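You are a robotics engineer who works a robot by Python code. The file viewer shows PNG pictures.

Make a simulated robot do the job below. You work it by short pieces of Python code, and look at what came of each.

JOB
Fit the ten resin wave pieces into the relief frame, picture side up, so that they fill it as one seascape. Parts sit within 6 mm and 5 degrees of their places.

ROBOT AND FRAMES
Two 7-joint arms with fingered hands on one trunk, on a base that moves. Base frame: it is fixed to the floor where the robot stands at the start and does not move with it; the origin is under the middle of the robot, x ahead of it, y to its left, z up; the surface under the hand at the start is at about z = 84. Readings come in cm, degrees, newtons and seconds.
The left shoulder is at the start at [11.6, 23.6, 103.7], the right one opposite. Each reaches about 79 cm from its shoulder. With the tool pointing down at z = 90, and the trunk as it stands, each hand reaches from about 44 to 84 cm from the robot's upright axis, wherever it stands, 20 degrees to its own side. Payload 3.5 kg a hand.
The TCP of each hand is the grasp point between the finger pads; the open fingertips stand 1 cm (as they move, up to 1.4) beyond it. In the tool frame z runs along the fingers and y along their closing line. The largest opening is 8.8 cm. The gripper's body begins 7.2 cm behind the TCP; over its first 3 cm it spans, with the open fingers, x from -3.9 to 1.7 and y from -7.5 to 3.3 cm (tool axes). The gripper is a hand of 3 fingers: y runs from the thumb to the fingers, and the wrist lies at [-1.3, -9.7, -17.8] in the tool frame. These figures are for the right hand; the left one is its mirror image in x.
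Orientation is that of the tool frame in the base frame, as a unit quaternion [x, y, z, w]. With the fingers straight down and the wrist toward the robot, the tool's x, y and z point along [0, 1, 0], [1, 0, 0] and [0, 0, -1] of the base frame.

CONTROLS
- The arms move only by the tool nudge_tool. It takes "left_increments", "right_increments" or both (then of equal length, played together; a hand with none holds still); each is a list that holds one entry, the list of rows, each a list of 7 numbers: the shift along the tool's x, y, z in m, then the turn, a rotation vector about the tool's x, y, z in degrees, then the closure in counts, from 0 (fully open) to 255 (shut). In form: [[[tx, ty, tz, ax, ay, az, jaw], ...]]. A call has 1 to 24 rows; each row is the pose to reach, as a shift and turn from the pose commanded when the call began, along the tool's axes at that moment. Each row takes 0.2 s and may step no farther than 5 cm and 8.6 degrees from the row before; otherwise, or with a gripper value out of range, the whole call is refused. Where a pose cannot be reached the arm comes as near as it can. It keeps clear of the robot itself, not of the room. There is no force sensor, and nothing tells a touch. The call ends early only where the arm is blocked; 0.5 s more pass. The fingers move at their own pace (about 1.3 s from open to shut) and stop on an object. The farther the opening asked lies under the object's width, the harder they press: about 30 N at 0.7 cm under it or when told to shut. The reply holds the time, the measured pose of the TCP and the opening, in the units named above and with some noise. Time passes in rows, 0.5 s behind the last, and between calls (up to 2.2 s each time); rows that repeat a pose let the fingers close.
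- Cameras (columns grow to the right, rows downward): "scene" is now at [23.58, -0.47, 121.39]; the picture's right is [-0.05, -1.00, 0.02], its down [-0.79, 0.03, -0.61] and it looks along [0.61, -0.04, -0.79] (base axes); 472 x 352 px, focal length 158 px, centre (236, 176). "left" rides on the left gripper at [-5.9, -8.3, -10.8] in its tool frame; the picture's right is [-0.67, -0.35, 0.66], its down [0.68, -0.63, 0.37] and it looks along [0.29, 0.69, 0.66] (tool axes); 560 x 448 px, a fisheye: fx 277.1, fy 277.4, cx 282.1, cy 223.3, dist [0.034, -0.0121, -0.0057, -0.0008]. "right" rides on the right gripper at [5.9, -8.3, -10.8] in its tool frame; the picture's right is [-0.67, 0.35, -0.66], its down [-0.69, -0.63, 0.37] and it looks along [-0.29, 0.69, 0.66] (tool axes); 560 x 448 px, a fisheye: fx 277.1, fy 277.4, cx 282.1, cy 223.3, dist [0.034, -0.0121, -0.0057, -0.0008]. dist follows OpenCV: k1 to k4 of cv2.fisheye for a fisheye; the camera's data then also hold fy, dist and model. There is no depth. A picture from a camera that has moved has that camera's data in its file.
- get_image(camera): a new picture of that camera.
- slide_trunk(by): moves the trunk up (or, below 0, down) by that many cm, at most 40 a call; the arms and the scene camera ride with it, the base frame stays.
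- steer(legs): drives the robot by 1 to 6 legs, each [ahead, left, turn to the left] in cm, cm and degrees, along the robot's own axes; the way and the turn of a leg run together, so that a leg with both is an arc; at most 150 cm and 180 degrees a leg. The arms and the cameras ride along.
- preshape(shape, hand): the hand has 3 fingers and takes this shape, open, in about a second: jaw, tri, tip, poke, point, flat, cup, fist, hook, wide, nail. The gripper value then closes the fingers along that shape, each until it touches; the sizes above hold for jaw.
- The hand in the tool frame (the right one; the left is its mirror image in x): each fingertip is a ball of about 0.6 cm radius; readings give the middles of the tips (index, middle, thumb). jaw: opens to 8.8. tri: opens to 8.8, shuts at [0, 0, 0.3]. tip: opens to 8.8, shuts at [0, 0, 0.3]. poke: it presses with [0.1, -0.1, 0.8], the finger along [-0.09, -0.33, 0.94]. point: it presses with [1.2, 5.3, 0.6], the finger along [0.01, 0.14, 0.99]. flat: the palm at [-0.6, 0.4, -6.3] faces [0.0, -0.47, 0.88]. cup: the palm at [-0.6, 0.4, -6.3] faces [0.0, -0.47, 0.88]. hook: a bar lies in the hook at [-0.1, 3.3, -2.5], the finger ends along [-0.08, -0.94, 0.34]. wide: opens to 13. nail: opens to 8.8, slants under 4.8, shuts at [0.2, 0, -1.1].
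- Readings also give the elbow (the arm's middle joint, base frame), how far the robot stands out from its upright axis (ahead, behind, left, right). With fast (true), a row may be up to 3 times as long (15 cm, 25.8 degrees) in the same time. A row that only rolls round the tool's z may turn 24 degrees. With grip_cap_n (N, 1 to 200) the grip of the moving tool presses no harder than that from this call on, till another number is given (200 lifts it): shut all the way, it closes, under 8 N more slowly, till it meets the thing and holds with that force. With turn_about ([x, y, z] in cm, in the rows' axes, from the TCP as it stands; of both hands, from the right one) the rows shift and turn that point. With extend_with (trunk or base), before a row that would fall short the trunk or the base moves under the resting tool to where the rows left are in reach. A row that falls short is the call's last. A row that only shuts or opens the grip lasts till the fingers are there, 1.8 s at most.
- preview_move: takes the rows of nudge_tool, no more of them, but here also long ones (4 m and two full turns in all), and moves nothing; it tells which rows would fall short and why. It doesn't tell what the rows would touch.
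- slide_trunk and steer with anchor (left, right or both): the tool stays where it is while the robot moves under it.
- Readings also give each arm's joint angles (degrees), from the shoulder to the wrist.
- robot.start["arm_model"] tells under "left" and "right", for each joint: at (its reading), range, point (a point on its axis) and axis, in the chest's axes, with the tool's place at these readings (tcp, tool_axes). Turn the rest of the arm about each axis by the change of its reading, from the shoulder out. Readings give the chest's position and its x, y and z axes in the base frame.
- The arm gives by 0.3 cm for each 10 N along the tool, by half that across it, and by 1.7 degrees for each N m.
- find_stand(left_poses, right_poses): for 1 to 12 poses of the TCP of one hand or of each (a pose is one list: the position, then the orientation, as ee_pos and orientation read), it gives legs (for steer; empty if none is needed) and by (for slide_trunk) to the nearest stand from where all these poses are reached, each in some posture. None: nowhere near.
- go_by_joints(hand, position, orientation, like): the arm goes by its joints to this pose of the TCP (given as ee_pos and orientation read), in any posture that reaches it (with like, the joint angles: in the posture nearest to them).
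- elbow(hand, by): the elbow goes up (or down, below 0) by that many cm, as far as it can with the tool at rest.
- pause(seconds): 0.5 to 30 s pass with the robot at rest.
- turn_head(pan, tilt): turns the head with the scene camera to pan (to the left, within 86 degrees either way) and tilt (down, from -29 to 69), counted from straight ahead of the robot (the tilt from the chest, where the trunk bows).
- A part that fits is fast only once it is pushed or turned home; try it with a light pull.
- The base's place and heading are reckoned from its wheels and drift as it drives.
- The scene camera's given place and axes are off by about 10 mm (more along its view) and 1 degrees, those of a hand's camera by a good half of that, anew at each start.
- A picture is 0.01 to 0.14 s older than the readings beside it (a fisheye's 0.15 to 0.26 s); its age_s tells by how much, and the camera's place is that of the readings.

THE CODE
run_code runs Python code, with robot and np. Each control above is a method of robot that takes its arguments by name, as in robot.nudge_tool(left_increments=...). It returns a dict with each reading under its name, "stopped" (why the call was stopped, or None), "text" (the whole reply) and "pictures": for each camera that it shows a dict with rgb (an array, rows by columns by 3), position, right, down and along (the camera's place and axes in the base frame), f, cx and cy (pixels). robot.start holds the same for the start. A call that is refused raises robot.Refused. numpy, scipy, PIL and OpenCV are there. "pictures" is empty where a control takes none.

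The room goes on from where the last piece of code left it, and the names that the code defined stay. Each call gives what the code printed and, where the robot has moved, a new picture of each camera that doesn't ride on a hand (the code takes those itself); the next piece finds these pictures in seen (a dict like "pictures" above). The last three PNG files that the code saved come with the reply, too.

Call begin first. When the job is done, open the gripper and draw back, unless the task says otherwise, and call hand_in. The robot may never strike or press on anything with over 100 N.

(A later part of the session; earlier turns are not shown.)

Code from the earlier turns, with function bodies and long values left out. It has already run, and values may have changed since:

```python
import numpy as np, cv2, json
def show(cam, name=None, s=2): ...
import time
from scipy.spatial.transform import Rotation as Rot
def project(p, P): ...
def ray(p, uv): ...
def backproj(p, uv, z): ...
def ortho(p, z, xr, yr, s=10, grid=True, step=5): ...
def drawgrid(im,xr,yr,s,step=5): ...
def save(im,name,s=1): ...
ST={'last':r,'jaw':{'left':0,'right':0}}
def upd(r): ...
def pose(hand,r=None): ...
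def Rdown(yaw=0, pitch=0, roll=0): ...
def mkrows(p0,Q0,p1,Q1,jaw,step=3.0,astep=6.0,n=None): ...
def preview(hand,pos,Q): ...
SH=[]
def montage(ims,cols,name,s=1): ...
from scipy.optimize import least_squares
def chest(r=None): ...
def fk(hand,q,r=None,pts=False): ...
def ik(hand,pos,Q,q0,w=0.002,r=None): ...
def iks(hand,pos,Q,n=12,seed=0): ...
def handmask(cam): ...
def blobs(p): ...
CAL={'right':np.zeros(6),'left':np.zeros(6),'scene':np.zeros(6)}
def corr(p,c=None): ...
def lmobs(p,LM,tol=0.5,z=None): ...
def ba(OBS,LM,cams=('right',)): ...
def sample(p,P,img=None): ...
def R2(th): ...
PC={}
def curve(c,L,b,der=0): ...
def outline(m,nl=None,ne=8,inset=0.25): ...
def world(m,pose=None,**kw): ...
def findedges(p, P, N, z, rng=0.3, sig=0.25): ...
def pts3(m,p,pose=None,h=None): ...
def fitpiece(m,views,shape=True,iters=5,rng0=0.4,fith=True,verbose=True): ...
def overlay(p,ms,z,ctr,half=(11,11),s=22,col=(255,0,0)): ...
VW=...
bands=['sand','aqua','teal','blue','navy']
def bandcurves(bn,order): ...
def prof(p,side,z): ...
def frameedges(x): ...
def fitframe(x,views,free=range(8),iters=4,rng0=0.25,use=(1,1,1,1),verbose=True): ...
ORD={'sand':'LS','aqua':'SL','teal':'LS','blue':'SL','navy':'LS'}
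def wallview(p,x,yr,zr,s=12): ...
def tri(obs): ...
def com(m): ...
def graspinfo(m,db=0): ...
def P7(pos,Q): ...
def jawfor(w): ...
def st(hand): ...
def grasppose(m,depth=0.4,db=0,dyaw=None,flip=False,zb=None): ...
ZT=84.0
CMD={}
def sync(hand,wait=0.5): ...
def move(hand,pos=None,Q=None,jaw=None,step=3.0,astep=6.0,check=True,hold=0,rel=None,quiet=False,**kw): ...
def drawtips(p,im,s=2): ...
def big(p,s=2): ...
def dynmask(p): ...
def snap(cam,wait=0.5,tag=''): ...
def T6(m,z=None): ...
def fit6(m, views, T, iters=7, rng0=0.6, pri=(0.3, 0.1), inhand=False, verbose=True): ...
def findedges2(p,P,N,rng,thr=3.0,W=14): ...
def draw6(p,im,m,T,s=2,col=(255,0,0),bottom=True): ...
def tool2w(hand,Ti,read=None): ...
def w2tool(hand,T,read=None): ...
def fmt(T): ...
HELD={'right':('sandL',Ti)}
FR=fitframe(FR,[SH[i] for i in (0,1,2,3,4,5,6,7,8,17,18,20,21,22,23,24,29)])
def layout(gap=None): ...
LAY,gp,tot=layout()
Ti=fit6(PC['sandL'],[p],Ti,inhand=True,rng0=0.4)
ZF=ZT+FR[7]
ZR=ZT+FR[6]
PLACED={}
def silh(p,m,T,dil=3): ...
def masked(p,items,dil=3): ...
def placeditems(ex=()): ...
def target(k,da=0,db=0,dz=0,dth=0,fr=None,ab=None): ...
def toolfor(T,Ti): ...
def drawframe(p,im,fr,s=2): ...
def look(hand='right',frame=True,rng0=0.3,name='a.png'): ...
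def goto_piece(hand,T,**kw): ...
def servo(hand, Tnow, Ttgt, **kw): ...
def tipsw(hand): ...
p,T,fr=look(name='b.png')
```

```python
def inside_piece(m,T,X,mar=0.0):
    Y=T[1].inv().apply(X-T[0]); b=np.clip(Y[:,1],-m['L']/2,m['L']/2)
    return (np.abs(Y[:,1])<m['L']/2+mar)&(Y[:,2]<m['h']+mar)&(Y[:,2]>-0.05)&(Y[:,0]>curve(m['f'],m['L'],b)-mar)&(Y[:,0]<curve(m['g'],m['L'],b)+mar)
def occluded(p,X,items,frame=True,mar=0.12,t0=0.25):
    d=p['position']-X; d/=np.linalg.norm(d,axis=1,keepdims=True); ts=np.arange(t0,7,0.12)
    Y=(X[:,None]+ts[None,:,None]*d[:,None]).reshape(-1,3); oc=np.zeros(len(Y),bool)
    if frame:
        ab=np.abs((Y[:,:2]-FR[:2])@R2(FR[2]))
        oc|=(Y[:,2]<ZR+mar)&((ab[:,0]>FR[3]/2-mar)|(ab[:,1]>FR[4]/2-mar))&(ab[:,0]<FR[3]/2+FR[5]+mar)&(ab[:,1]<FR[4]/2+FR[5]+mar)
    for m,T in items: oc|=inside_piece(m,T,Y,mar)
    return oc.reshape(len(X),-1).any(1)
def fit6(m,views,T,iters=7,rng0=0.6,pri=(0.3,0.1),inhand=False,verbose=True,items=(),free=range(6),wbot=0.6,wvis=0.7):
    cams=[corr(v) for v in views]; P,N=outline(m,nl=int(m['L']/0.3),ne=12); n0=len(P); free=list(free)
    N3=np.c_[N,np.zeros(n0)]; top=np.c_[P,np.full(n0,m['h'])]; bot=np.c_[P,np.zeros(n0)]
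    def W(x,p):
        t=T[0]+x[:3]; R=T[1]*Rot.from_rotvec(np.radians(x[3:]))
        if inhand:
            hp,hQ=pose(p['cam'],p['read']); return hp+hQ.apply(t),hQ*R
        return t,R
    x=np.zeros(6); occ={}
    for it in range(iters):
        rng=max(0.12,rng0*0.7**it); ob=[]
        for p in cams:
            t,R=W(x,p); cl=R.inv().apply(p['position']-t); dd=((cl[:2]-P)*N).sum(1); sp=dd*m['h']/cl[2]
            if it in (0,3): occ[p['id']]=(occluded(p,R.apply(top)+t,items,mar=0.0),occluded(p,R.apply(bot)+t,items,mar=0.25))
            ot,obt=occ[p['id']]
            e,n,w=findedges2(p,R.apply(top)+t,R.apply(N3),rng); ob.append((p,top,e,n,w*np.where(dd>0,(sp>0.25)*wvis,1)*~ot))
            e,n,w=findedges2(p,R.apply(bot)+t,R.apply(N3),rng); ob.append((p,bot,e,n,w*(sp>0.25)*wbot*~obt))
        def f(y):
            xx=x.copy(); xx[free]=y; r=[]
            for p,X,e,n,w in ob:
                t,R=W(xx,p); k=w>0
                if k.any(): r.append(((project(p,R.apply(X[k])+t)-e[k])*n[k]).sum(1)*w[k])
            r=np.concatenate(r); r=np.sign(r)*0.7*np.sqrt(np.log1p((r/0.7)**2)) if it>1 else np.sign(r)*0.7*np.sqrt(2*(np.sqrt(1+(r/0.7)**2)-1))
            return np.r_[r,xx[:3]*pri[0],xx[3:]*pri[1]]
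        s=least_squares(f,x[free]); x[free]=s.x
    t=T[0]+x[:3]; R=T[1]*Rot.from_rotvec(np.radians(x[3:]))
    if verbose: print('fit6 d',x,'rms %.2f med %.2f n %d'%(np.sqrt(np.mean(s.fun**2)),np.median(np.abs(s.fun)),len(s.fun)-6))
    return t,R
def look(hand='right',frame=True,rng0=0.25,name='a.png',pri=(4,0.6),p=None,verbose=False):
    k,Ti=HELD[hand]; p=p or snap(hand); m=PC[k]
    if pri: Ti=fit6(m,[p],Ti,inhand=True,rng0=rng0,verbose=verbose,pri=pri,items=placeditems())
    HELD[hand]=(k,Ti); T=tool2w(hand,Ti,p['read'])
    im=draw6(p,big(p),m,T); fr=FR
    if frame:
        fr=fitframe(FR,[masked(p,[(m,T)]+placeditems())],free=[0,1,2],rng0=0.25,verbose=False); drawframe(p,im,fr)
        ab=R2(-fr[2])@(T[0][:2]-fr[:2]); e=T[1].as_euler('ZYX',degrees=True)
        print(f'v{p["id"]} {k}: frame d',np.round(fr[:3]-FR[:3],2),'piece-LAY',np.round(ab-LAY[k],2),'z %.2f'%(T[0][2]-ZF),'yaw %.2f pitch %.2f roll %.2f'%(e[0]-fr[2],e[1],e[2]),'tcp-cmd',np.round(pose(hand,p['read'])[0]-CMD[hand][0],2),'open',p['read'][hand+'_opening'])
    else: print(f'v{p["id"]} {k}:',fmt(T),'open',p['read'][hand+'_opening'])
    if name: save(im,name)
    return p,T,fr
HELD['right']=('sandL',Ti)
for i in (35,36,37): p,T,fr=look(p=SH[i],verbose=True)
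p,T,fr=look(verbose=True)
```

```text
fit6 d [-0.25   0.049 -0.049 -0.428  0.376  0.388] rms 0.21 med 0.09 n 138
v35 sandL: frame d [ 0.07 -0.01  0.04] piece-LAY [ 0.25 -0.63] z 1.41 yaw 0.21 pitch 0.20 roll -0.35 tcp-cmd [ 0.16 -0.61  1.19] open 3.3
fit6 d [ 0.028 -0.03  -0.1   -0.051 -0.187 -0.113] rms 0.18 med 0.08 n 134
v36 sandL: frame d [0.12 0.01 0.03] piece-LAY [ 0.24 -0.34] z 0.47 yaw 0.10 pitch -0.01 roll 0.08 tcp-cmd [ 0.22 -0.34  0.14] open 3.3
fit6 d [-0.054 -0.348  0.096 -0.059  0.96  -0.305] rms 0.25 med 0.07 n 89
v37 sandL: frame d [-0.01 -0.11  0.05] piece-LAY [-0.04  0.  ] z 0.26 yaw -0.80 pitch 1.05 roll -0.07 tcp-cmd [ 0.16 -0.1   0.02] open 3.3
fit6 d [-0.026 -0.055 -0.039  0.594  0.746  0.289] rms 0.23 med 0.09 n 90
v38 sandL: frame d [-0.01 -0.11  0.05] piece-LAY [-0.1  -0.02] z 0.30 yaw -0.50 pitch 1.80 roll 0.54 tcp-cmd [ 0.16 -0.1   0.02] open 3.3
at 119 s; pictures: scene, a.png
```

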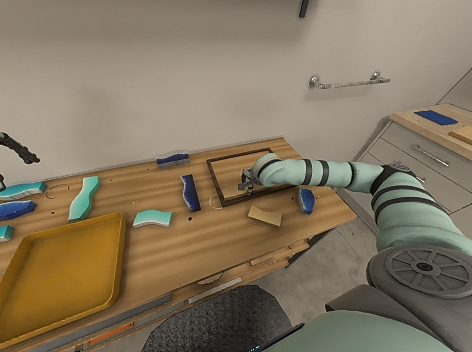

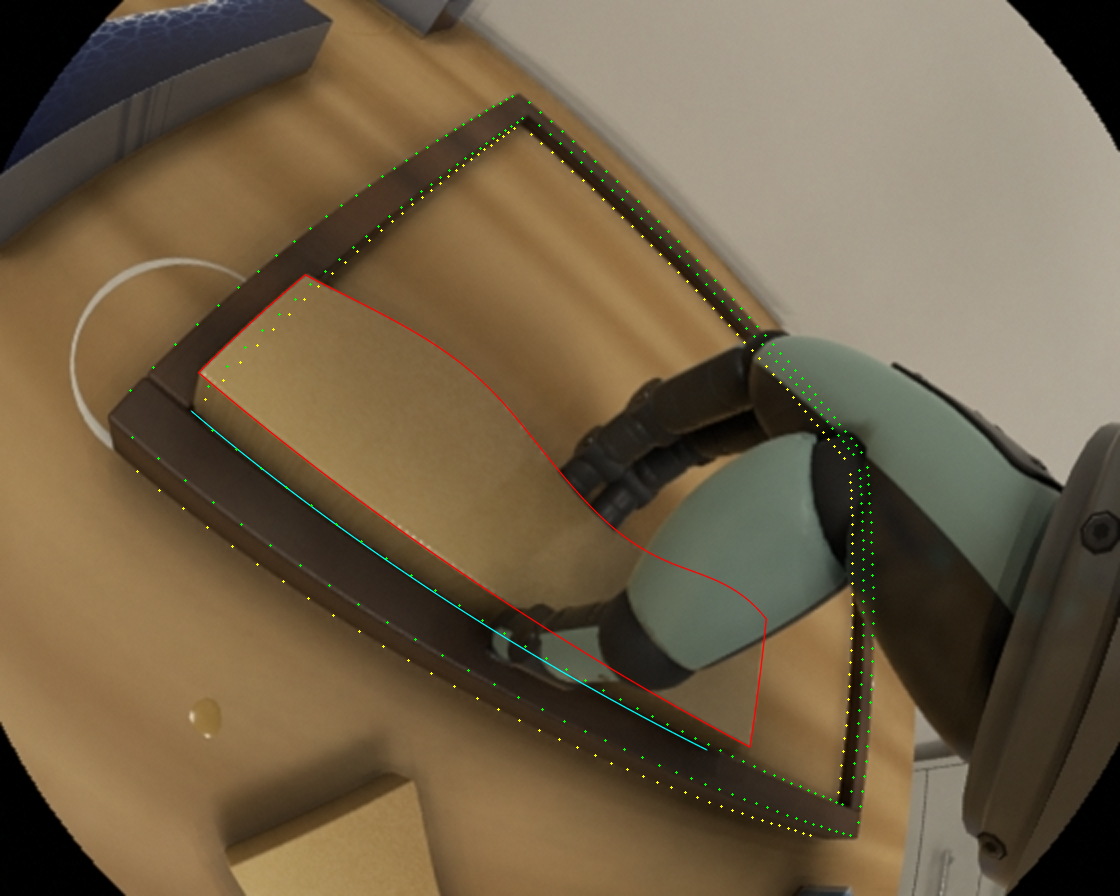

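```python
def release(hand,w,extra=1.4,up=4):
    j0=ST['jaw'][hand]
    move(hand,jaw=jawfor(w+0.1),hold=2)
    move(hand,jaw=jawfor(w+extra),hold=1)
    move(hand,rel=[0,0,up],step=1.0)
    HELD.pop(hand,None)
def fit3(k,views,z=None,rng0=0.35,items=None,iters=6,verbose=True,**kw):
    m=PC[k]; z=(ZF if k in PLACED else ZT) if z is None else z
    it=placeditems(ex=(k,)) if items is None else items
    T=fit6(m,views,T6(m,z),iters=iters,rng0=rng0,free=[0,1,5],items=it,verbose=verbose,**kw)
    return np.r_[T[0][:2],T[1].as_euler('ZYX',degrees=True)[0]]
def relpose(k,ps,fr=None):
    fr=FR if fr is None else fr
    return np.r_[R2(-fr[2])@(ps[:2]-fr[:2])-LAY[k],ps[2]-fr[2]]
move('right',rel=[0,0,-0.25],step=0.15)
release('right',4.0)
PLACED['sandL']=True; T=target('sandL'); PC['sandL']['pose']=np.r_[T[0][:2],0]
move('right',[52,-26,95],Rdown(0,15),jaw=0)
p=snap('right'); PC['sandL']['pose']=fit3('sandL',[p]); fr=fitframe(FR,[masked(p,placeditems())],free=[0,1,2])
print(relpose('sandL',PC['sandL']['pose'],fr))
save(drawframe(p,draw6(p,big(p),PC['sandL'],T6(PC['sandL'],ZF)),fr),'a.png')
save(ortho(corr(p),ZR,(41,55),(-36,-8),45),'o1.png')
```

```text
move err [-0.11 -0.08 -0.43] 0.72
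fit6 d [-0.22  -0.031  0.     0.     0.    -0.129] rms 0.20 med 0.14 n 136
[ 56.023 -27.449  -0.05   22.441  29.93    1.345   2.203   1.473] 0.77 190
[-0.156  0.001 -0.079]
at 125 s; pictures: scene, a.png, o1.png
```

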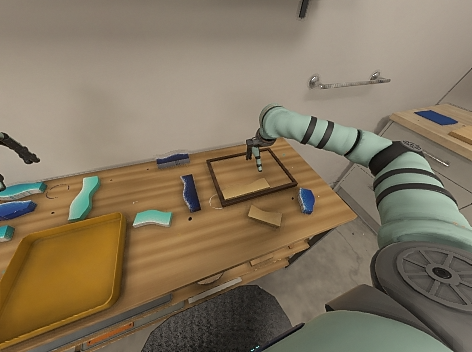

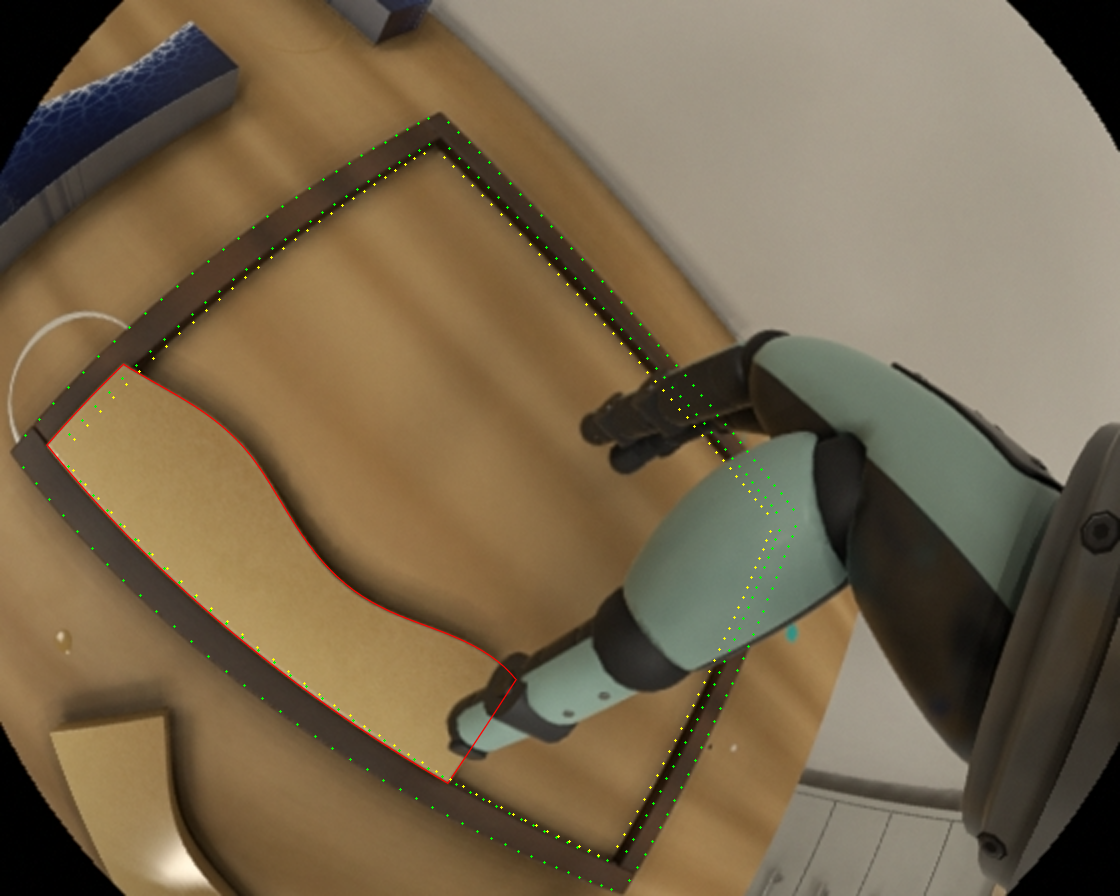

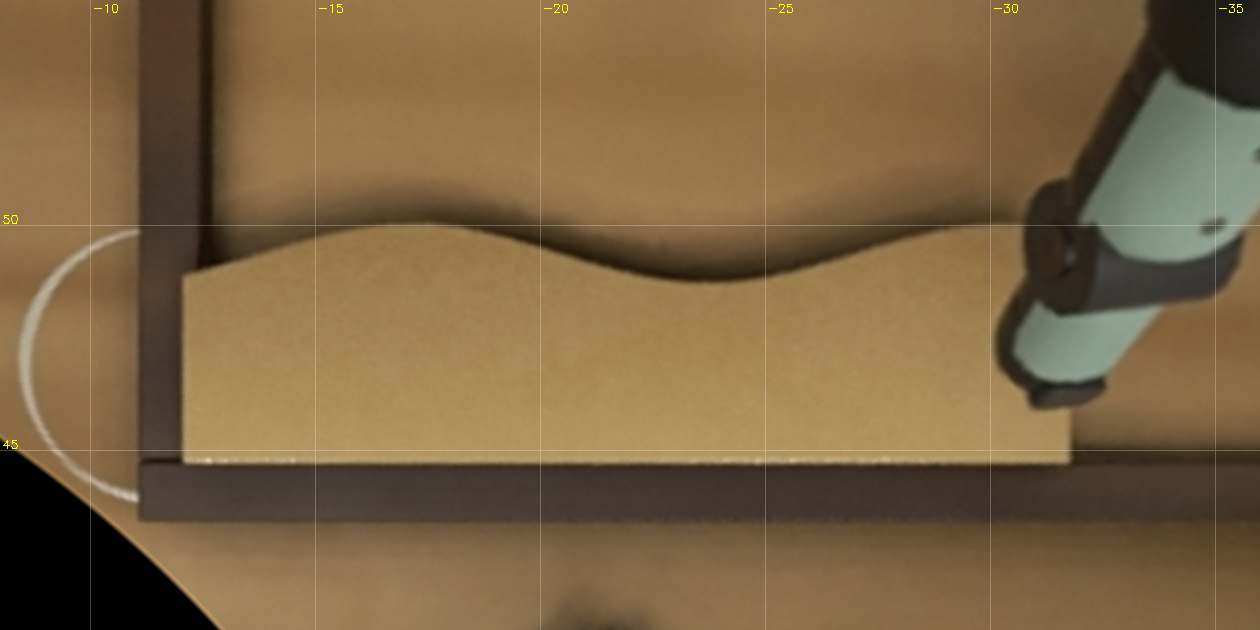

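```python
vs=[SH[-1]]
for pos,a in (([52,-37,93],(0,15)),([48,-44,93],(20,15)),([42,-30,93],(0,20))):
    move('right',pos,Rdown(*a)); vs.append(snap('right')); st('right')
for p in vs:
    fr=fitframe(FR,[masked(p,placeditems())],free=[0,1,2],use=(1,0.3,1,1)); ps_=fit3('sandL',[p],verbose=False); print('   rel',relpose('sandL',ps_,fr))
zt=ZT; ZT=ZF
q=fitpiece(PC['sandL'],vs,rng0=0.2,iters=3)
ZT=zt
q2=fitpiece(PC['sandS'],vs[1:],rng0=0.2,iters=3,fith=False)
montage([ortho(corr(p),ZF+1.8,(28,55),(-46,-8),24) for p in vs],2,'m1.png')
```

```text
right [51.91, -37.05, 92.79] open 8.71 q [53.7, 78.8, -45.0, 98.2, 98.7, -82.6, 56.7] elb [20.79, -50.31, 113.38] tips [[0.48, 4.92, 0.25], [-0.87, 5.04, 0.31], [0.03, -5.06, 0.05]]
move err [-0.17 -0.11 -0.37] 0.51
right [47.87, -44.07, 92.63] open 8.71 q [40.7, 88.8, -37.1, 95.2, 112.4, -72.6, 17.3] elb [15.66, -52.85, 115.6] tips [[0.48, 4.92, 0.25], [-0.87, 5.04, 0.31], [0.03, -5.06, 0.05]]
right [41.9, -30.0, 92.8] open 8.71 q [51.9, 85.2, -46.8, 123.7, 100.0, -88.5, 79.6] elb [18.6, -51.93, 115.58] tips [[0.48, 4.92, 0.25], [-0.87, 5.04, 0.31], [0.03, -5.06, 0.05]]
[ 55.981 -27.43    0.024  22.441  29.93    1.345   2.203   1.473] 0.65 182
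   rel [-0.106 -0.006 -0.153]
[ 56.081 -27.488   0.046  22.441  29.93    1.345   2.203   1.473] 0.23 213
   rel [-0.1   -0.111  0.078]
[ 56.185 -27.514  -0.145  22.441  29.93    1.345   2.203   1.473] 0.16 122
   rel [-0.275  0.233 -0.095]
[ 56.179 -27.397  -0.19   22.441  29.93    1.345   2.203   1.473] 0.33 244
   rel [-0.182 -0.029  0.089]
pose [ 47.021 -21.811   0.351] h 1.97 L 18.48 rms 0.48 n 348
pose [ 35.347 -24.214 -39.034] h 1.80 L 11.15 rms 0.13 n 62
at 131 s; pictures: scene, m1.png
```

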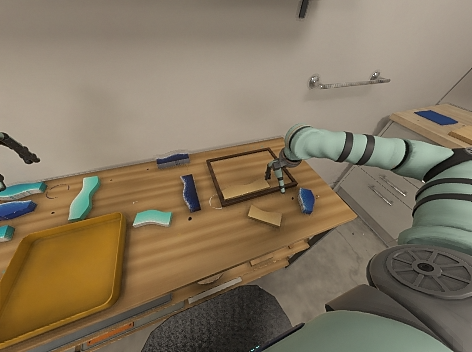

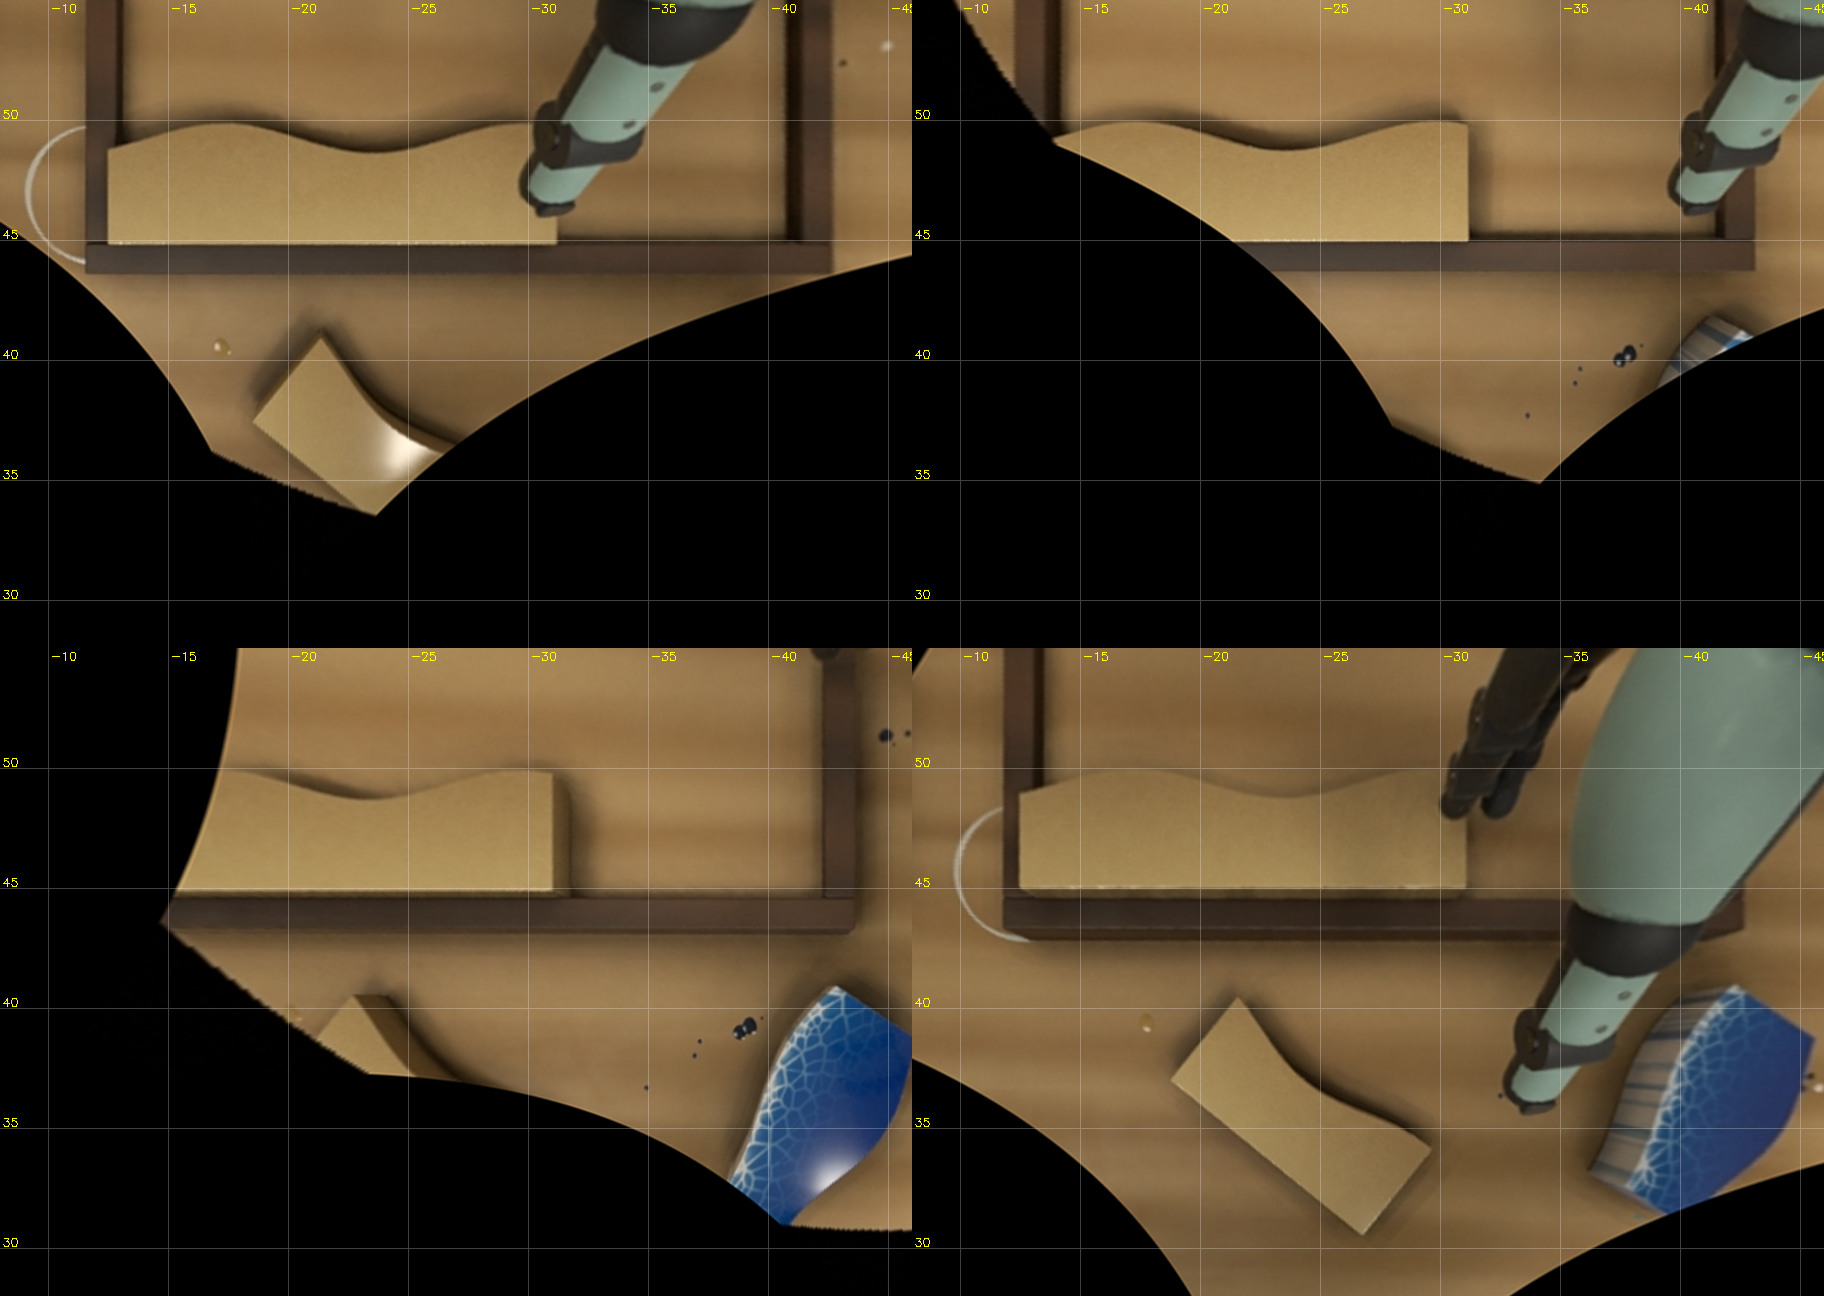

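```python
def corr(p,c=None,adj=None):
    c=CAL[p['cam']] if c is None else c
    A=np.array([p['right'],p['down'],p['along']]).T
    U,_,Vt=np.linalg.svd(A); A=U@Vt
    A2=A@Rot.from_rotvec(np.radians(c[3:6])).as_matrix()
    q=dict(p); q['position']=np.asarray(p['position'])+A@c[:3]
    adj=p.get('adj') if adj is None else adj
    if adj is not None:
        q['position']=q['position']+adj[:3]; A2=Rot.from_rotvec(np.radians(adj[3:])).as_matrix()@A2
    q['right'],q['down'],q['along']=A2.T
    return q
def adjcam(c0,adj):
    q=dict(c0); M=Rot.from_rotvec(np.radians(adj[3:])).as_matrix()
    q['position']=c0['position']+adj[:3]; q['right']=M@c0['right']; q['down']=M@c0['down']; q['along']=M@c0['along']; return q
def frame3(x):
    out=[]
    for j,(P,N,zt,zb) in enumerate(frameedges(x)):
        N3=np.c_[N,np.zeros(len(N))]
        out.append((np.c_[P,np.full(len(P),zt)],N3,zt-zb,'top',0.6 if j==0 else 1)); out.append((np.c_[P,np.full(len(P),zb)],N3,zt-zb,'bot',0.5))
    return out
def piece3(m,zb):
    P,N=world(m,nl=int(m['L']/0.45),ne=9) if 'nl' not in m else world(m); N3=np.c_[N,np.zeros(len(N))]
    return [(np.c_[P,np.full(len(P),zb+m['h'])],N3,m['h'],'top',1),(np.c_[P,np.full(len(P),zb)],N3,m['h'],'bot',0.3)]
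def observe(c,E,items,rng):
    ob=[]
    for X,N3,hh,kind,wt in E:
        dd=((c['position']-X)*N3).sum(1); sp=dd*hh/(c['position'][2]-X[:,2])
        e,n,w=findedges2(c,X,N3,rng,thr=4,W=8)
        w=w*wt*(np.where(dd>0,(sp>0.25)*0.7,1) if kind=='top' else sp>0.25)
        k=np.where(w>0)[0]
        if len(k): w[k]*=~occluded(c,X[k]+N3[k]*0.02,items,mar=0.0 if kind=='top' else 0.05,t0=0.15)
        ob.append((e,n,w))
    return ob
def resid(c,E,ob):
    r=[((project(c,X[w>0])-e[w>0])*n[w>0]).sum(1)*w[w>0] for (X,*_),(e,n,w) in zip(E,ob) if (w>0).any()]
    r=np.concatenate(r) if r else np.zeros(0)
    return np.sign(r)*0.7*np.sqrt(np.log1p((r/0.7)**2))
PRI=np.r_[[1/0.07]*3,[1/0.15]*3]*1.0
def joint(views,withp,x0,build,iters=3,rng0=0.25,xpri=0.1):
    nx=len(x0); c0=[corr(v,adj=np.zeros(6)) for v in views]; x=np.r_[x0,np.concatenate([v.get('adj',np.zeros(6)) for v in views])]
    for it in range(iters):
        EF,EP,items=build(x[:nx]); obs=[]
        for i,c in enumerate(c0):
            obs.append(observe(adjcam(c,x[nx+6*i:][:6]),EF+(EP if withp[i] else []),items if withp[i] else [],max(0.12,rng0*0.7**it)))
        def f(x):
            EF,EP,_=build(x[:nx])
            return np.concatenate([resid(adjcam(c,x[nx+6*i:][:6]),EF+(EP if withp[i] else []),obs[i]) for i,c in enumerate(c0)]+[x[nx:]*np.tile(PRI,len(c0)),(x[:nx]-x0)*xpri])
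        s=least_squares(f,x,max_nfev=12); x=s.x
    print('rms',np.sqrt(np.mean(s.fun**2)).round(3),len(s.fun))
    return x[:nx],x[nx:].reshape(-1,6),np.sqrt(np.diag(np.linalg.inv(s.jac.T@s.jac)))[:nx]
def build(x):
    m=dict(PC['sandL']); m['pose']=x[8:11]; sc=x[11]/m['L']; m['L']=x[11]; m['f']=m['f']+x[13]; m['g']=m['g']-x[13]
    zb=ZT+x[12]-1.8
    return frame3(x[:8]),piece3(m,zb)[:1],[(m,T6(m,zb))]
ids=[1,2,4,5,20,21,22,23,24,39,40,41,42]
t0=time.time()
x,adj,sd=joint([SH[i] for i in ids],[i>=39 for i in ids],np.r_[FR,PC['sandL']['pose'],18.6,3.35,0],build)
print(x,sd,time.time()-t0); print(adj)
```

```text
rms 0.196 2643
[ 56.129 -27.47   -0.051  22.56   30.084   1.36    2.142   1.383  47.107 -21.81   -0.11   18.704   3.178   0.011] [0.039 0.029 0.051 0.052 0.063 0.011 0.051 0.06  0.027 0.034 0.084 0.06  0.055 0.008] 35.666155099868774
[[ 0.005  0.     0.03  -0.021 -0.013 -0.044]
 [ 0.054  0.047 -0.032  0.097 -0.052  0.037]
 [-0.049 -0.033  0.012 -0.093  0.02  -0.049]
 [-0.049 -0.049 -0.035 -0.065 -0.058 -0.027]
 [-0.025  0.029  0.045 -0.089 -0.091 -0.084]
 [ 0.003  0.043  0.02   0.064 -0.03   0.052]
 [-0.     0.008 -0.042  0.041  0.002 -0.006]
 [ 0.032  0.001  0.011 -0.011 -0.052  0.012]
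 [ 0.075 -0.053 -0.038 -0.153  0.022 -0.093]
 [ 0.076  0.057 -0.105 -0.061 -0.053 -0.006]
 [-0.025  0.007 -0.009 -0.016 -0.054 -0.008]
 [ 0.041 -0.046 -0.061 -0.08   0.015 -0.012]
 [-0.138 -0.012  0.032 -0.092 -0.049  0.012]]
at 131 s; pictures: none, as the robot has not moved
```

```python
FR=x[:8].copy(); FR[7]=1.40; FR[6]=2.16; ZF=ZT+FR[7]; ZR=ZT+FR[6]
PC['sandL']['pose']=x[8:11].copy()
for i,a in zip(ids,adj): SH[i]['adj']=a
LAY,gp,tot=layout(); print(gp)
def locate(p,held=None,iters=3,rng0=0.3,pieces=False,verbose=False):
    q=p
    if held is not None: q=masked(p,[held])
    c0=corr(q,adj=np.zeros(6)); a=p.get('adj',np.zeros(6)).copy(); E=frame3(FR); items=placeditems()
    if pieces:
        for k in PLACED: E=E+piece3(PC[k],ZF)[:1]
    for it in range(iters):
        ob=observe(adjcam(c0,a),E,items,max(0.12,rng0*0.65**it))
        s=least_squares(lambda a:np.r_[resid(adjcam(c0,a),E,ob),a*PRI],a); a=s.x
    p['adj']=a
    if verbose: print('adj',a,'n',len(s.fun)-6,'rms %.2f'%np.sqrt(np.mean(s.fun**2)))
    return a
def hpose(p):
    hp,hQ=pose(p['cam'],p['read']); a=p.get('adj')
    if a is None: return hp,hQ
    c=corr(p,adj=np.zeros(6))['position']; M=Rot.from_rotvec(np.radians(a[3:]))
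    return c+a[:3]+M.apply(hp-c),M*hQ
r=upd(robot.slide_trunk(by=6)); CMD.clear(); sync('right'); st('right')
PC['sandS']['pose']=(PC['sandS']['pose']+q2['pose'])/2
g,yaw,w=grasppose(PC['sandS']); print(g,yaw,w)
print(preview('right',g,Rdown(yaw))['text'])
print(preview('right',g+[0,0,4],Rdown(yaw))['text'])
```

```text
0.18921798711874813
right [41.89, -30.0, 98.81] open 8.71 q [55.6, 82.9, -54.4, 119.4, 99.7, -86.4, 77.3] elb [18.02, -51.12, 122.05] tips [[0.48, 4.92, 0.25], [-0.87, 5.04, 0.31], [0.03, -5.06, 0.05]]
[ 34.821 -23.959  85.7  ] -34.91407639026679 3.8971738918029475
every row is in reach
right fingertips at the last pose, as now bent (base frame): [[39.1, -26.4, 85.4], [38.4, -27.6, 85.4], [30.8, -21.1, 85.6]]
every row is in reach
right fingertips at the last pose, as now bent (base frame): [[39.2, -26.4, 89.4], [38.4, -27.6, 89.4], [30.8, -21.1, 89.6]]
at 132 s; pictures: scene
```

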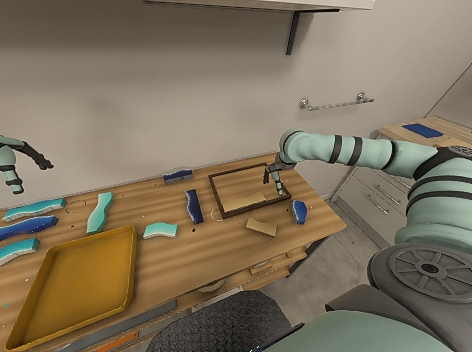

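```python
p=snap('scene',0); print(p['position'],p['along']); st('left')
def onx(p,uv,x):
    d=ray(p,np.array(uv,float)); return p['position']+d*(x-p['position'][0])/d[0]
print(onx(p,(289,54),79.5),onx(p,(292,8),79.5),onx(p,(374,9),79.5),onx(p,(150,2),79.5),onx(p,(304,104),79.5))
upd(robot.turn_head(pan=0,tilt=10)); p=snap('scene'); save(p['rgb'],'a.png',2); print(p['position'],p['along'])
upd(robot.turn_head(pan=-20,tilt=48))
```

```text
[ 12.21  -3.32 141.51] [ 0.667 -0.262 -0.698]
left [49.95, 30.05, 115.95] open 8.78 q [82.3, 81.6, -56.4, 104.3, 115.7, -98.5, 73.4] elb [21.38, 48.56, 128.81] tips [[-0.53, 4.95, 0.18], [0.91, 4.95, 0.32], [-0.02, -4.97, 0.06]]
[ 79.5   -50.608 132.864] [ 79.5   -47.982 145.394] [ 79.5  -86.16 146.63] [ 79.5    -3.077 144.726] [ 79.5   -66.102 111.987]
[ 14.36  -0.01 146.86] [ 0.969  0.    -0.249]
at 136 s; pictures: scene, a.png
```

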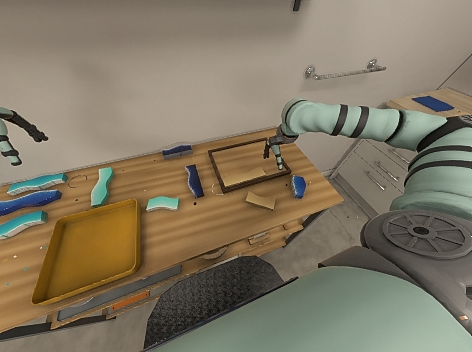

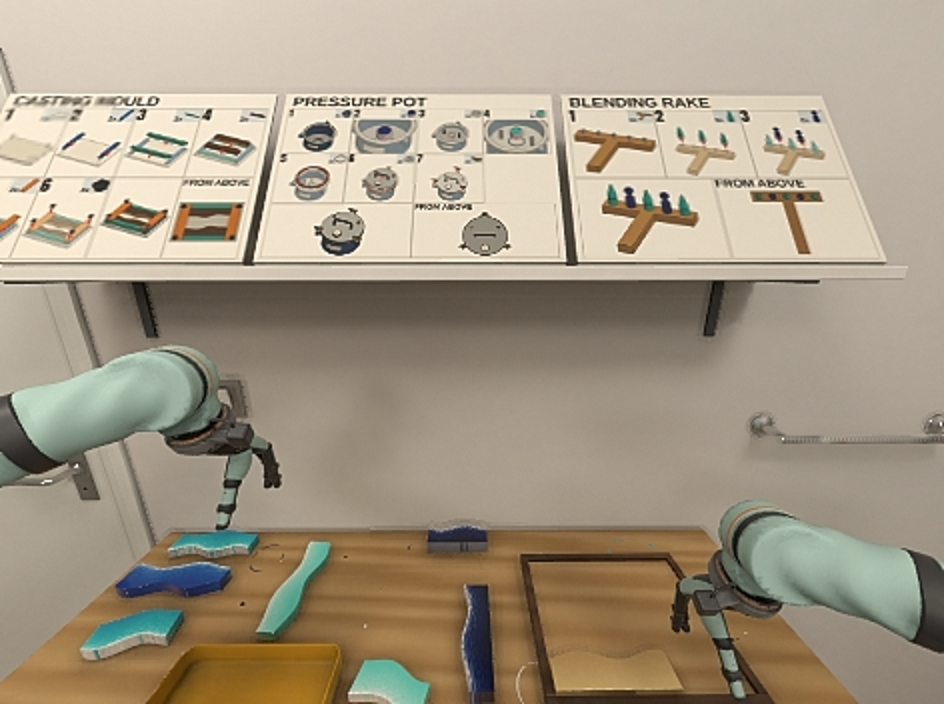

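```python
sync('left'); move('left',[50,32,103],Rdown(0,0))
ims=[]
for pan,tilt in ((45,5),(85,15),(-45,10),(-85,20)):
    upd(robot.turn_head(pan=pan,tilt=tilt)); ims.append(big(snap('scene',0)))
upd(robot.turn_head(pan=-20,tilt=48))
montage(ims,2,'a.png',0.9)
```

```text
at 147 s; pictures: scene, a.png
```

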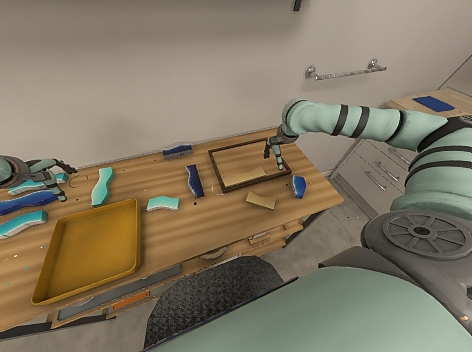

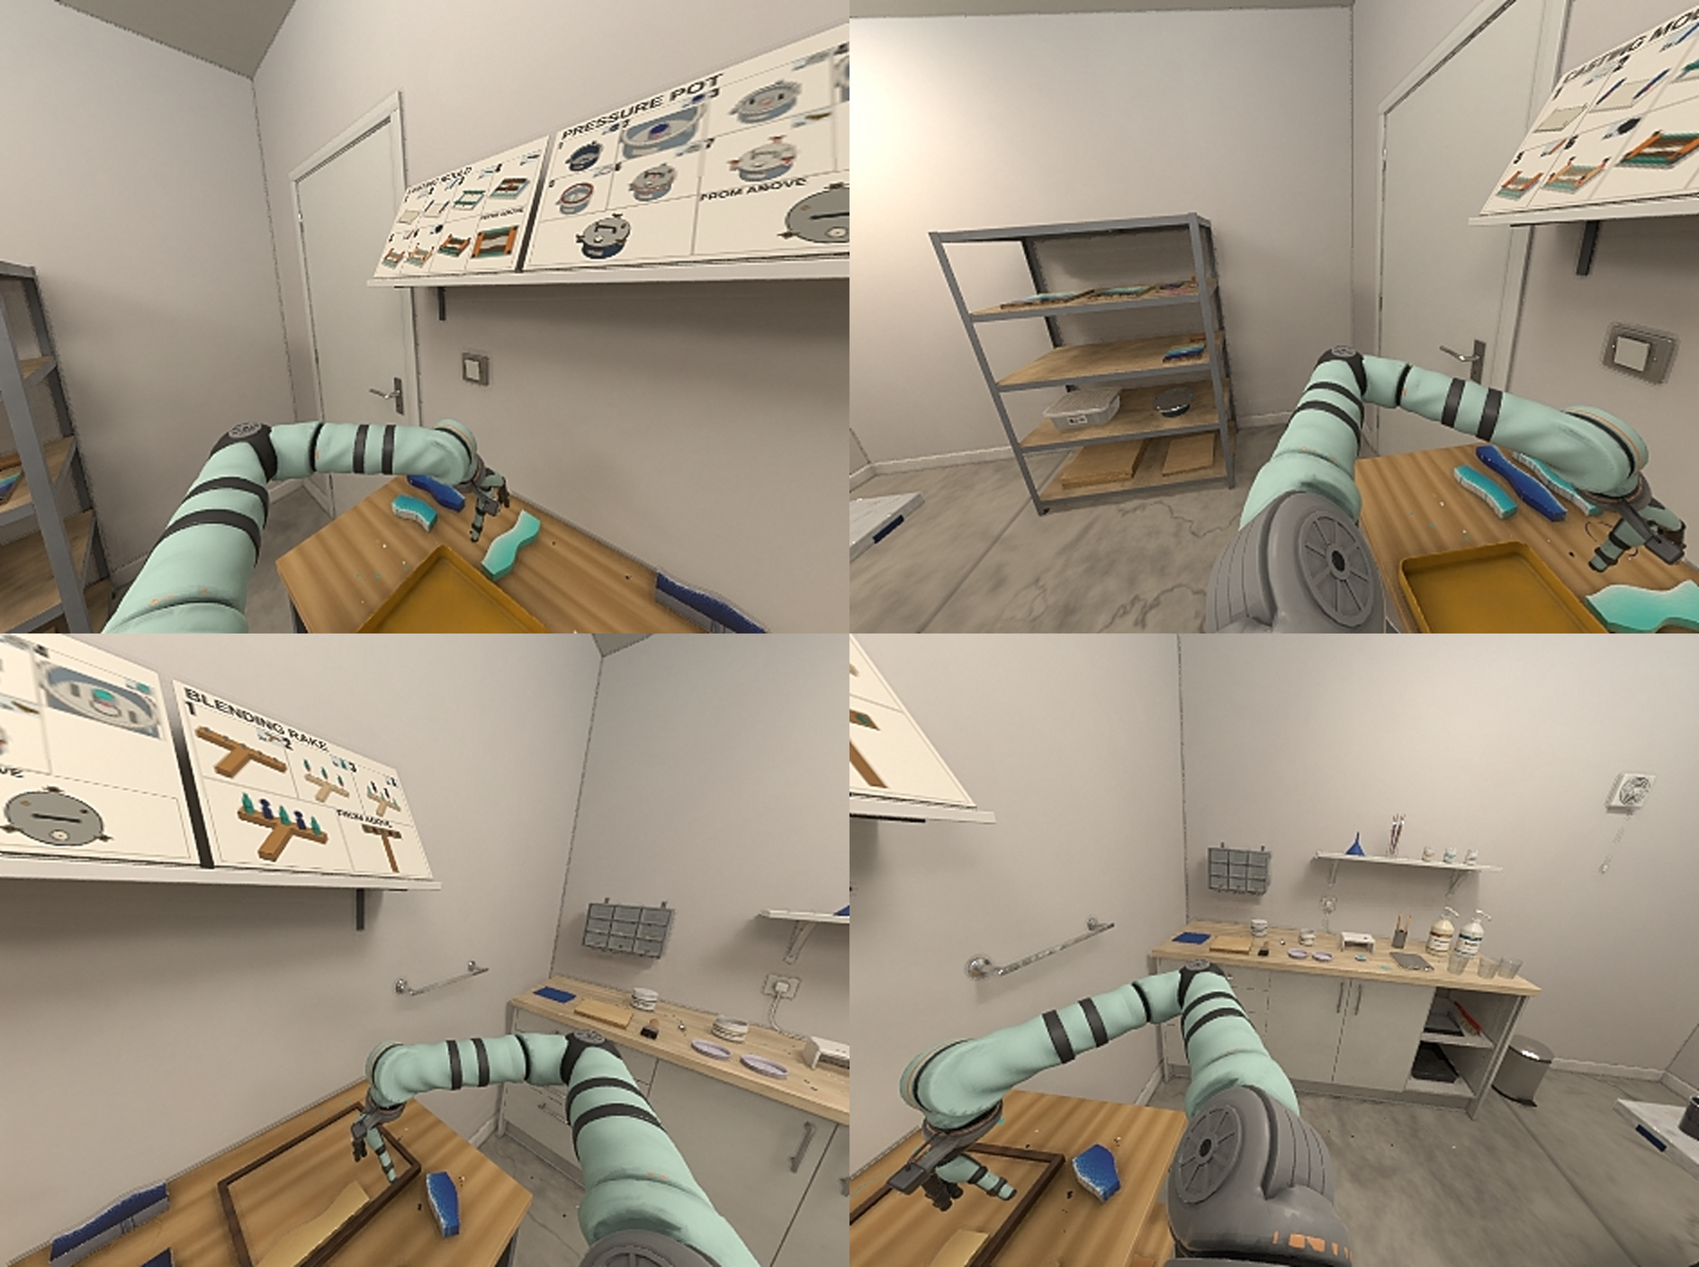

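```python
def others(k): return [(PC[j],T6(PC[j],ZF if j in PLACED else ZT)) for j in PC if j!=k and j not in [v[0] for v in HELD.values()] and np.linalg.norm(PC[j]['pose'][:2]-PC[k]['pose'][:2])<22]
def approach(hand,k,depth=0.45,extra=2.2,flip=False,hover=5,pitch=0,db=0,dyaw=None,rng0=0.5,shift=0):
    m=PC[k]; kw=dict(depth=depth,flip=flip,db=db,dyaw=dyaw)
    g,yaw,w=grasppose(m,**kw)
    move(hand,g+[0,0,hover],Rdown(yaw,pitch),jaw=jawfor(w+extra),hold=1)
    p=snap(hand); old=m['pose'].copy(); m['pose']=fit3(k,[p],rng0=rng0,items=others(k),iters=7,verbose=False); print(k,'pose',m['pose'],'d',m['pose']-old)
    g,yaw,w=grasppose(m,**kw)
    ST['grasp']=(k,g,yaw,w,pitch,kw)
    im=drawtips(p,draw6(p,big(p),m,T6(m))); save(im,'a.png'); return p
def descend(hand):
    k,g,yaw,w,pitch,kw=ST['grasp']; m=PC[k]
    move(hand,g+[0,0,2.0],Rdown(yaw,pitch),step=1.5); upd(robot.pause(seconds=0.5))
    e=g+[0,0,2.0]-pose(hand)[0]; e=np.clip(e,-0.3,0.3)
    move(hand,g+e*0.7,Rdown(yaw,pitch),step=0.7)
    p=snap(hand); old=m['pose'].copy(); m['pose']=fit3(k,[p],rng0=0.35,items=others(k),verbose=False); 
    g,yaw,w=grasppose(m,**kw); e=g-pose(hand)[0]; print('refit d',m['pose']-old,'tcp err',e)
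    if np.abs(e).max()>0.12: move(hand,rel=np.clip(e,-0.5,0.5)*0.9,step=0.3); upd(robot.pause(seconds=0.5)); print('tcp err',g-pose(hand)[0])
    ST['grasp']=(k,g,yaw,w,pitch,kw); return p
def grip(hand,cap=18,lift=4,under=1.1):
    k,g,yaw,w,pitch,kw=ST['grasp']; m=PC[k]
    move(hand,jaw=jawfor(w-under),hold=5,grip_cap_n=cap)
    p0=snap(hand); T0=fit6(m,[p0],T6(m),rng0=0.6,iters=8,free=[0,1,5],items=others(k),verbose=False); print('closed',fmt(T0),'open',p0['read'][hand+'_opening'])
    move(hand,rel=[0,0,lift],step=0.8)
    HELD[hand]=(k,w2tool(hand,T0,p0['read']))
    p,T,_=look(hand,frame=False,rng0=0.5,pri=(1,0.2),name='b.png'); st(hand)
    return p
move('right',[38,-26,93],Rdown(-30))
approach('right','sandS'); descend('right'); grip('right')
```

```text
sandS pose [ 35.313 -24.26  -39.256] d [ 0.015 -0.061 -0.161]
refit d [-0.13  -0.066  0.049] tcp err [-0.134 -0.026  0.07 ]
tcp err [-0.114 -0.036  0.01 ]
closed [ 35.25 -24.44  84.  ] zyx [-40.03   0.     0.  ] open 3.19
v52 sandS: [ 35.53 -24.57  87.5 ] zyx [-39.36  -1.57   0.29] open 3.21
right [34.85, -24.02, 89.48] open 3.21 q [46.1, 64.3, -70.9, 139.5, 70.8, -128.3, 164.2] elb [20.91, -47.72, 111.98] tips [[0.54, 2.16, 0.33], [-0.83, 2.27, 0.35], [-0.03, -2.42, 0.26]]
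at 159 s; pictures: scene, a.png, b.png
```

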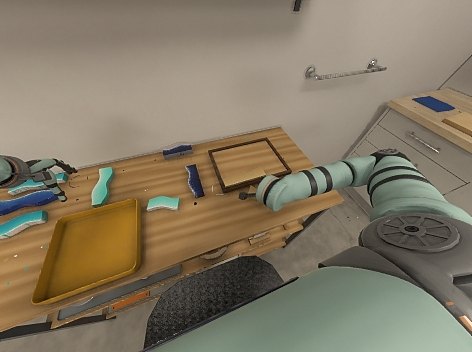

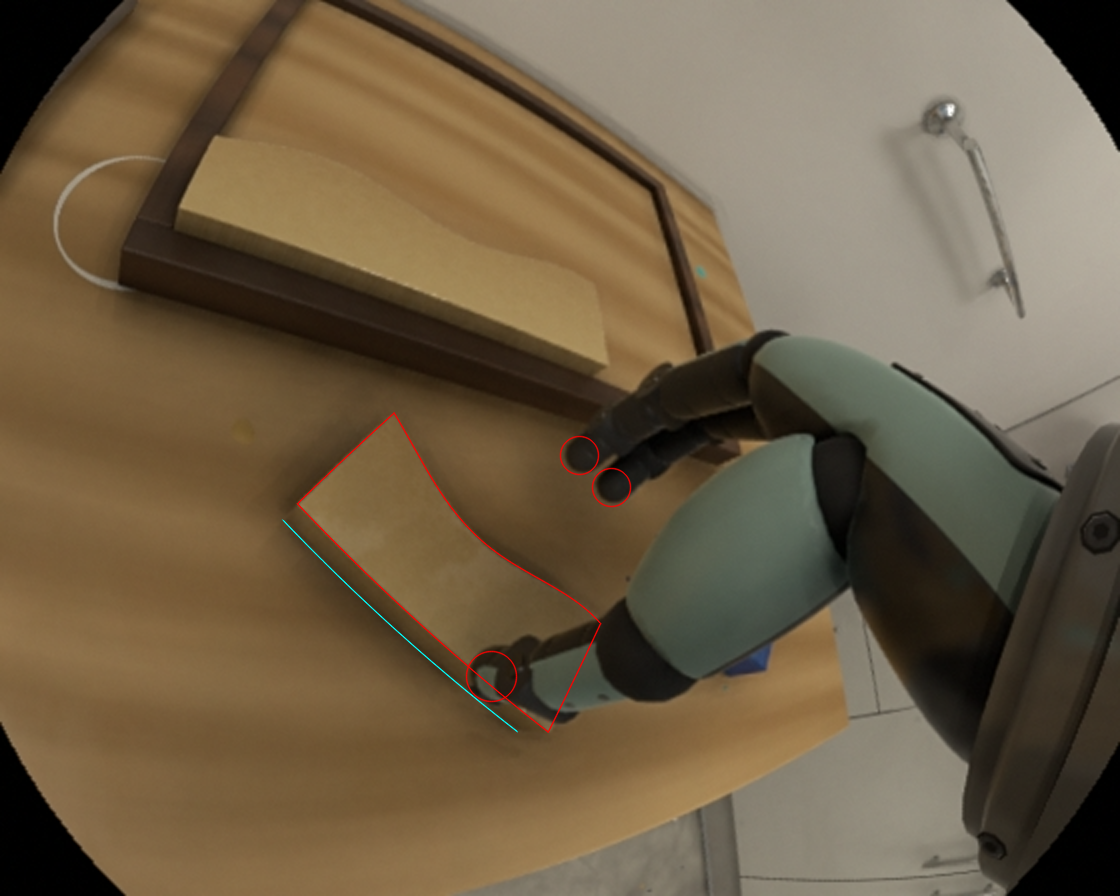

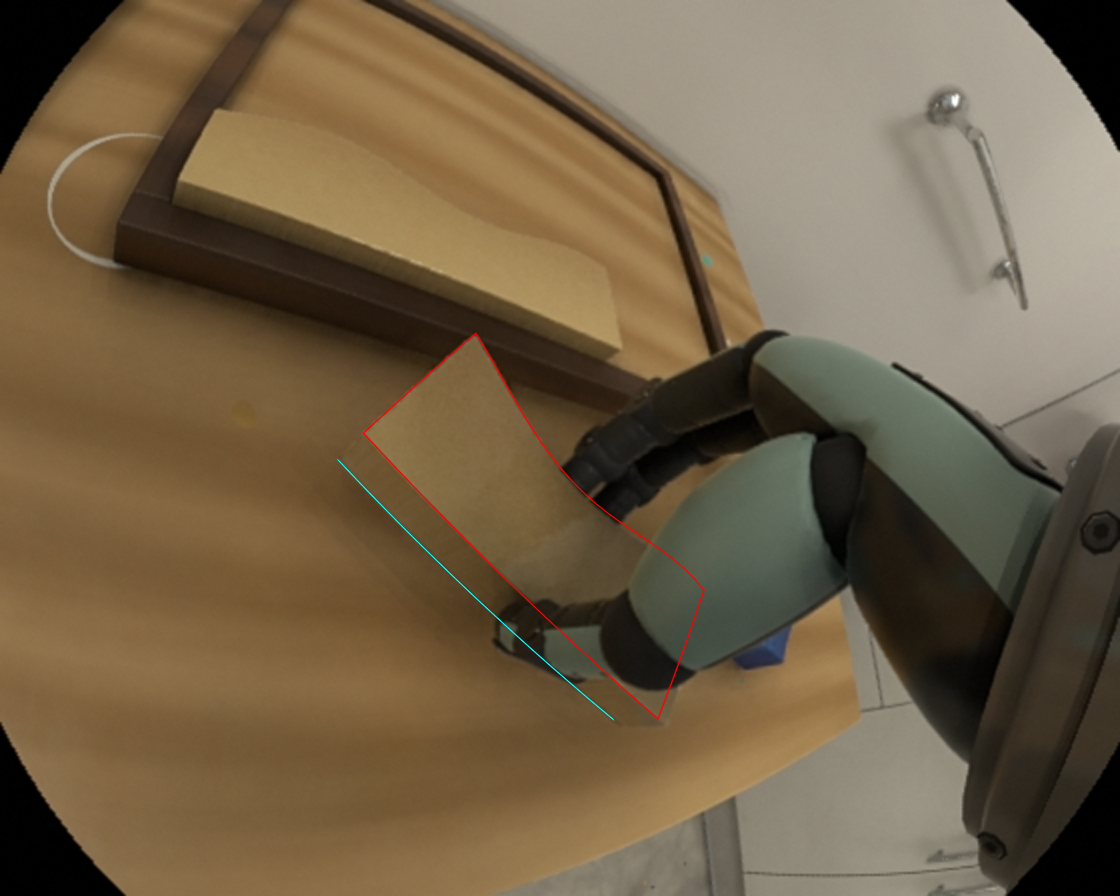

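```python
def crop(im,x0,y0,x1,y1,s): return im[int(y0*s):int(y1*s),int(x0*s):int(x1*s)]
def enh(im):
    im=im.astype(float); lo,hi=np.percentile(im,[10,99]); return np.clip((im-lo)/(hi-lo)*255,0,255).astype(np.uint8)
m=PC['sandS']; p0=SH[51]; p1=SH[52]
T0=fit6(m,[p0],T6(m),rng0=0.6,iters=8,free=[0,1,5]); Ti0=w2tool('right',T0,p0['read'])
a=crop(draw6(p0,enh(big(p0,4)),m,T0,4),150,150,370,380,4); b=crop(draw6(p1,enh(big(p1,4)),m,tool2w('right',Ti0,p1['read']),4),150,150,370,380,4)
montage([a,b],2,'a.png')
```

```text
fit6 d [ 0.064 -0.118  0.     0.     0.    -0.818] rms 0.21 med 0.12 n 63
at 159 s; pictures: a.png
```

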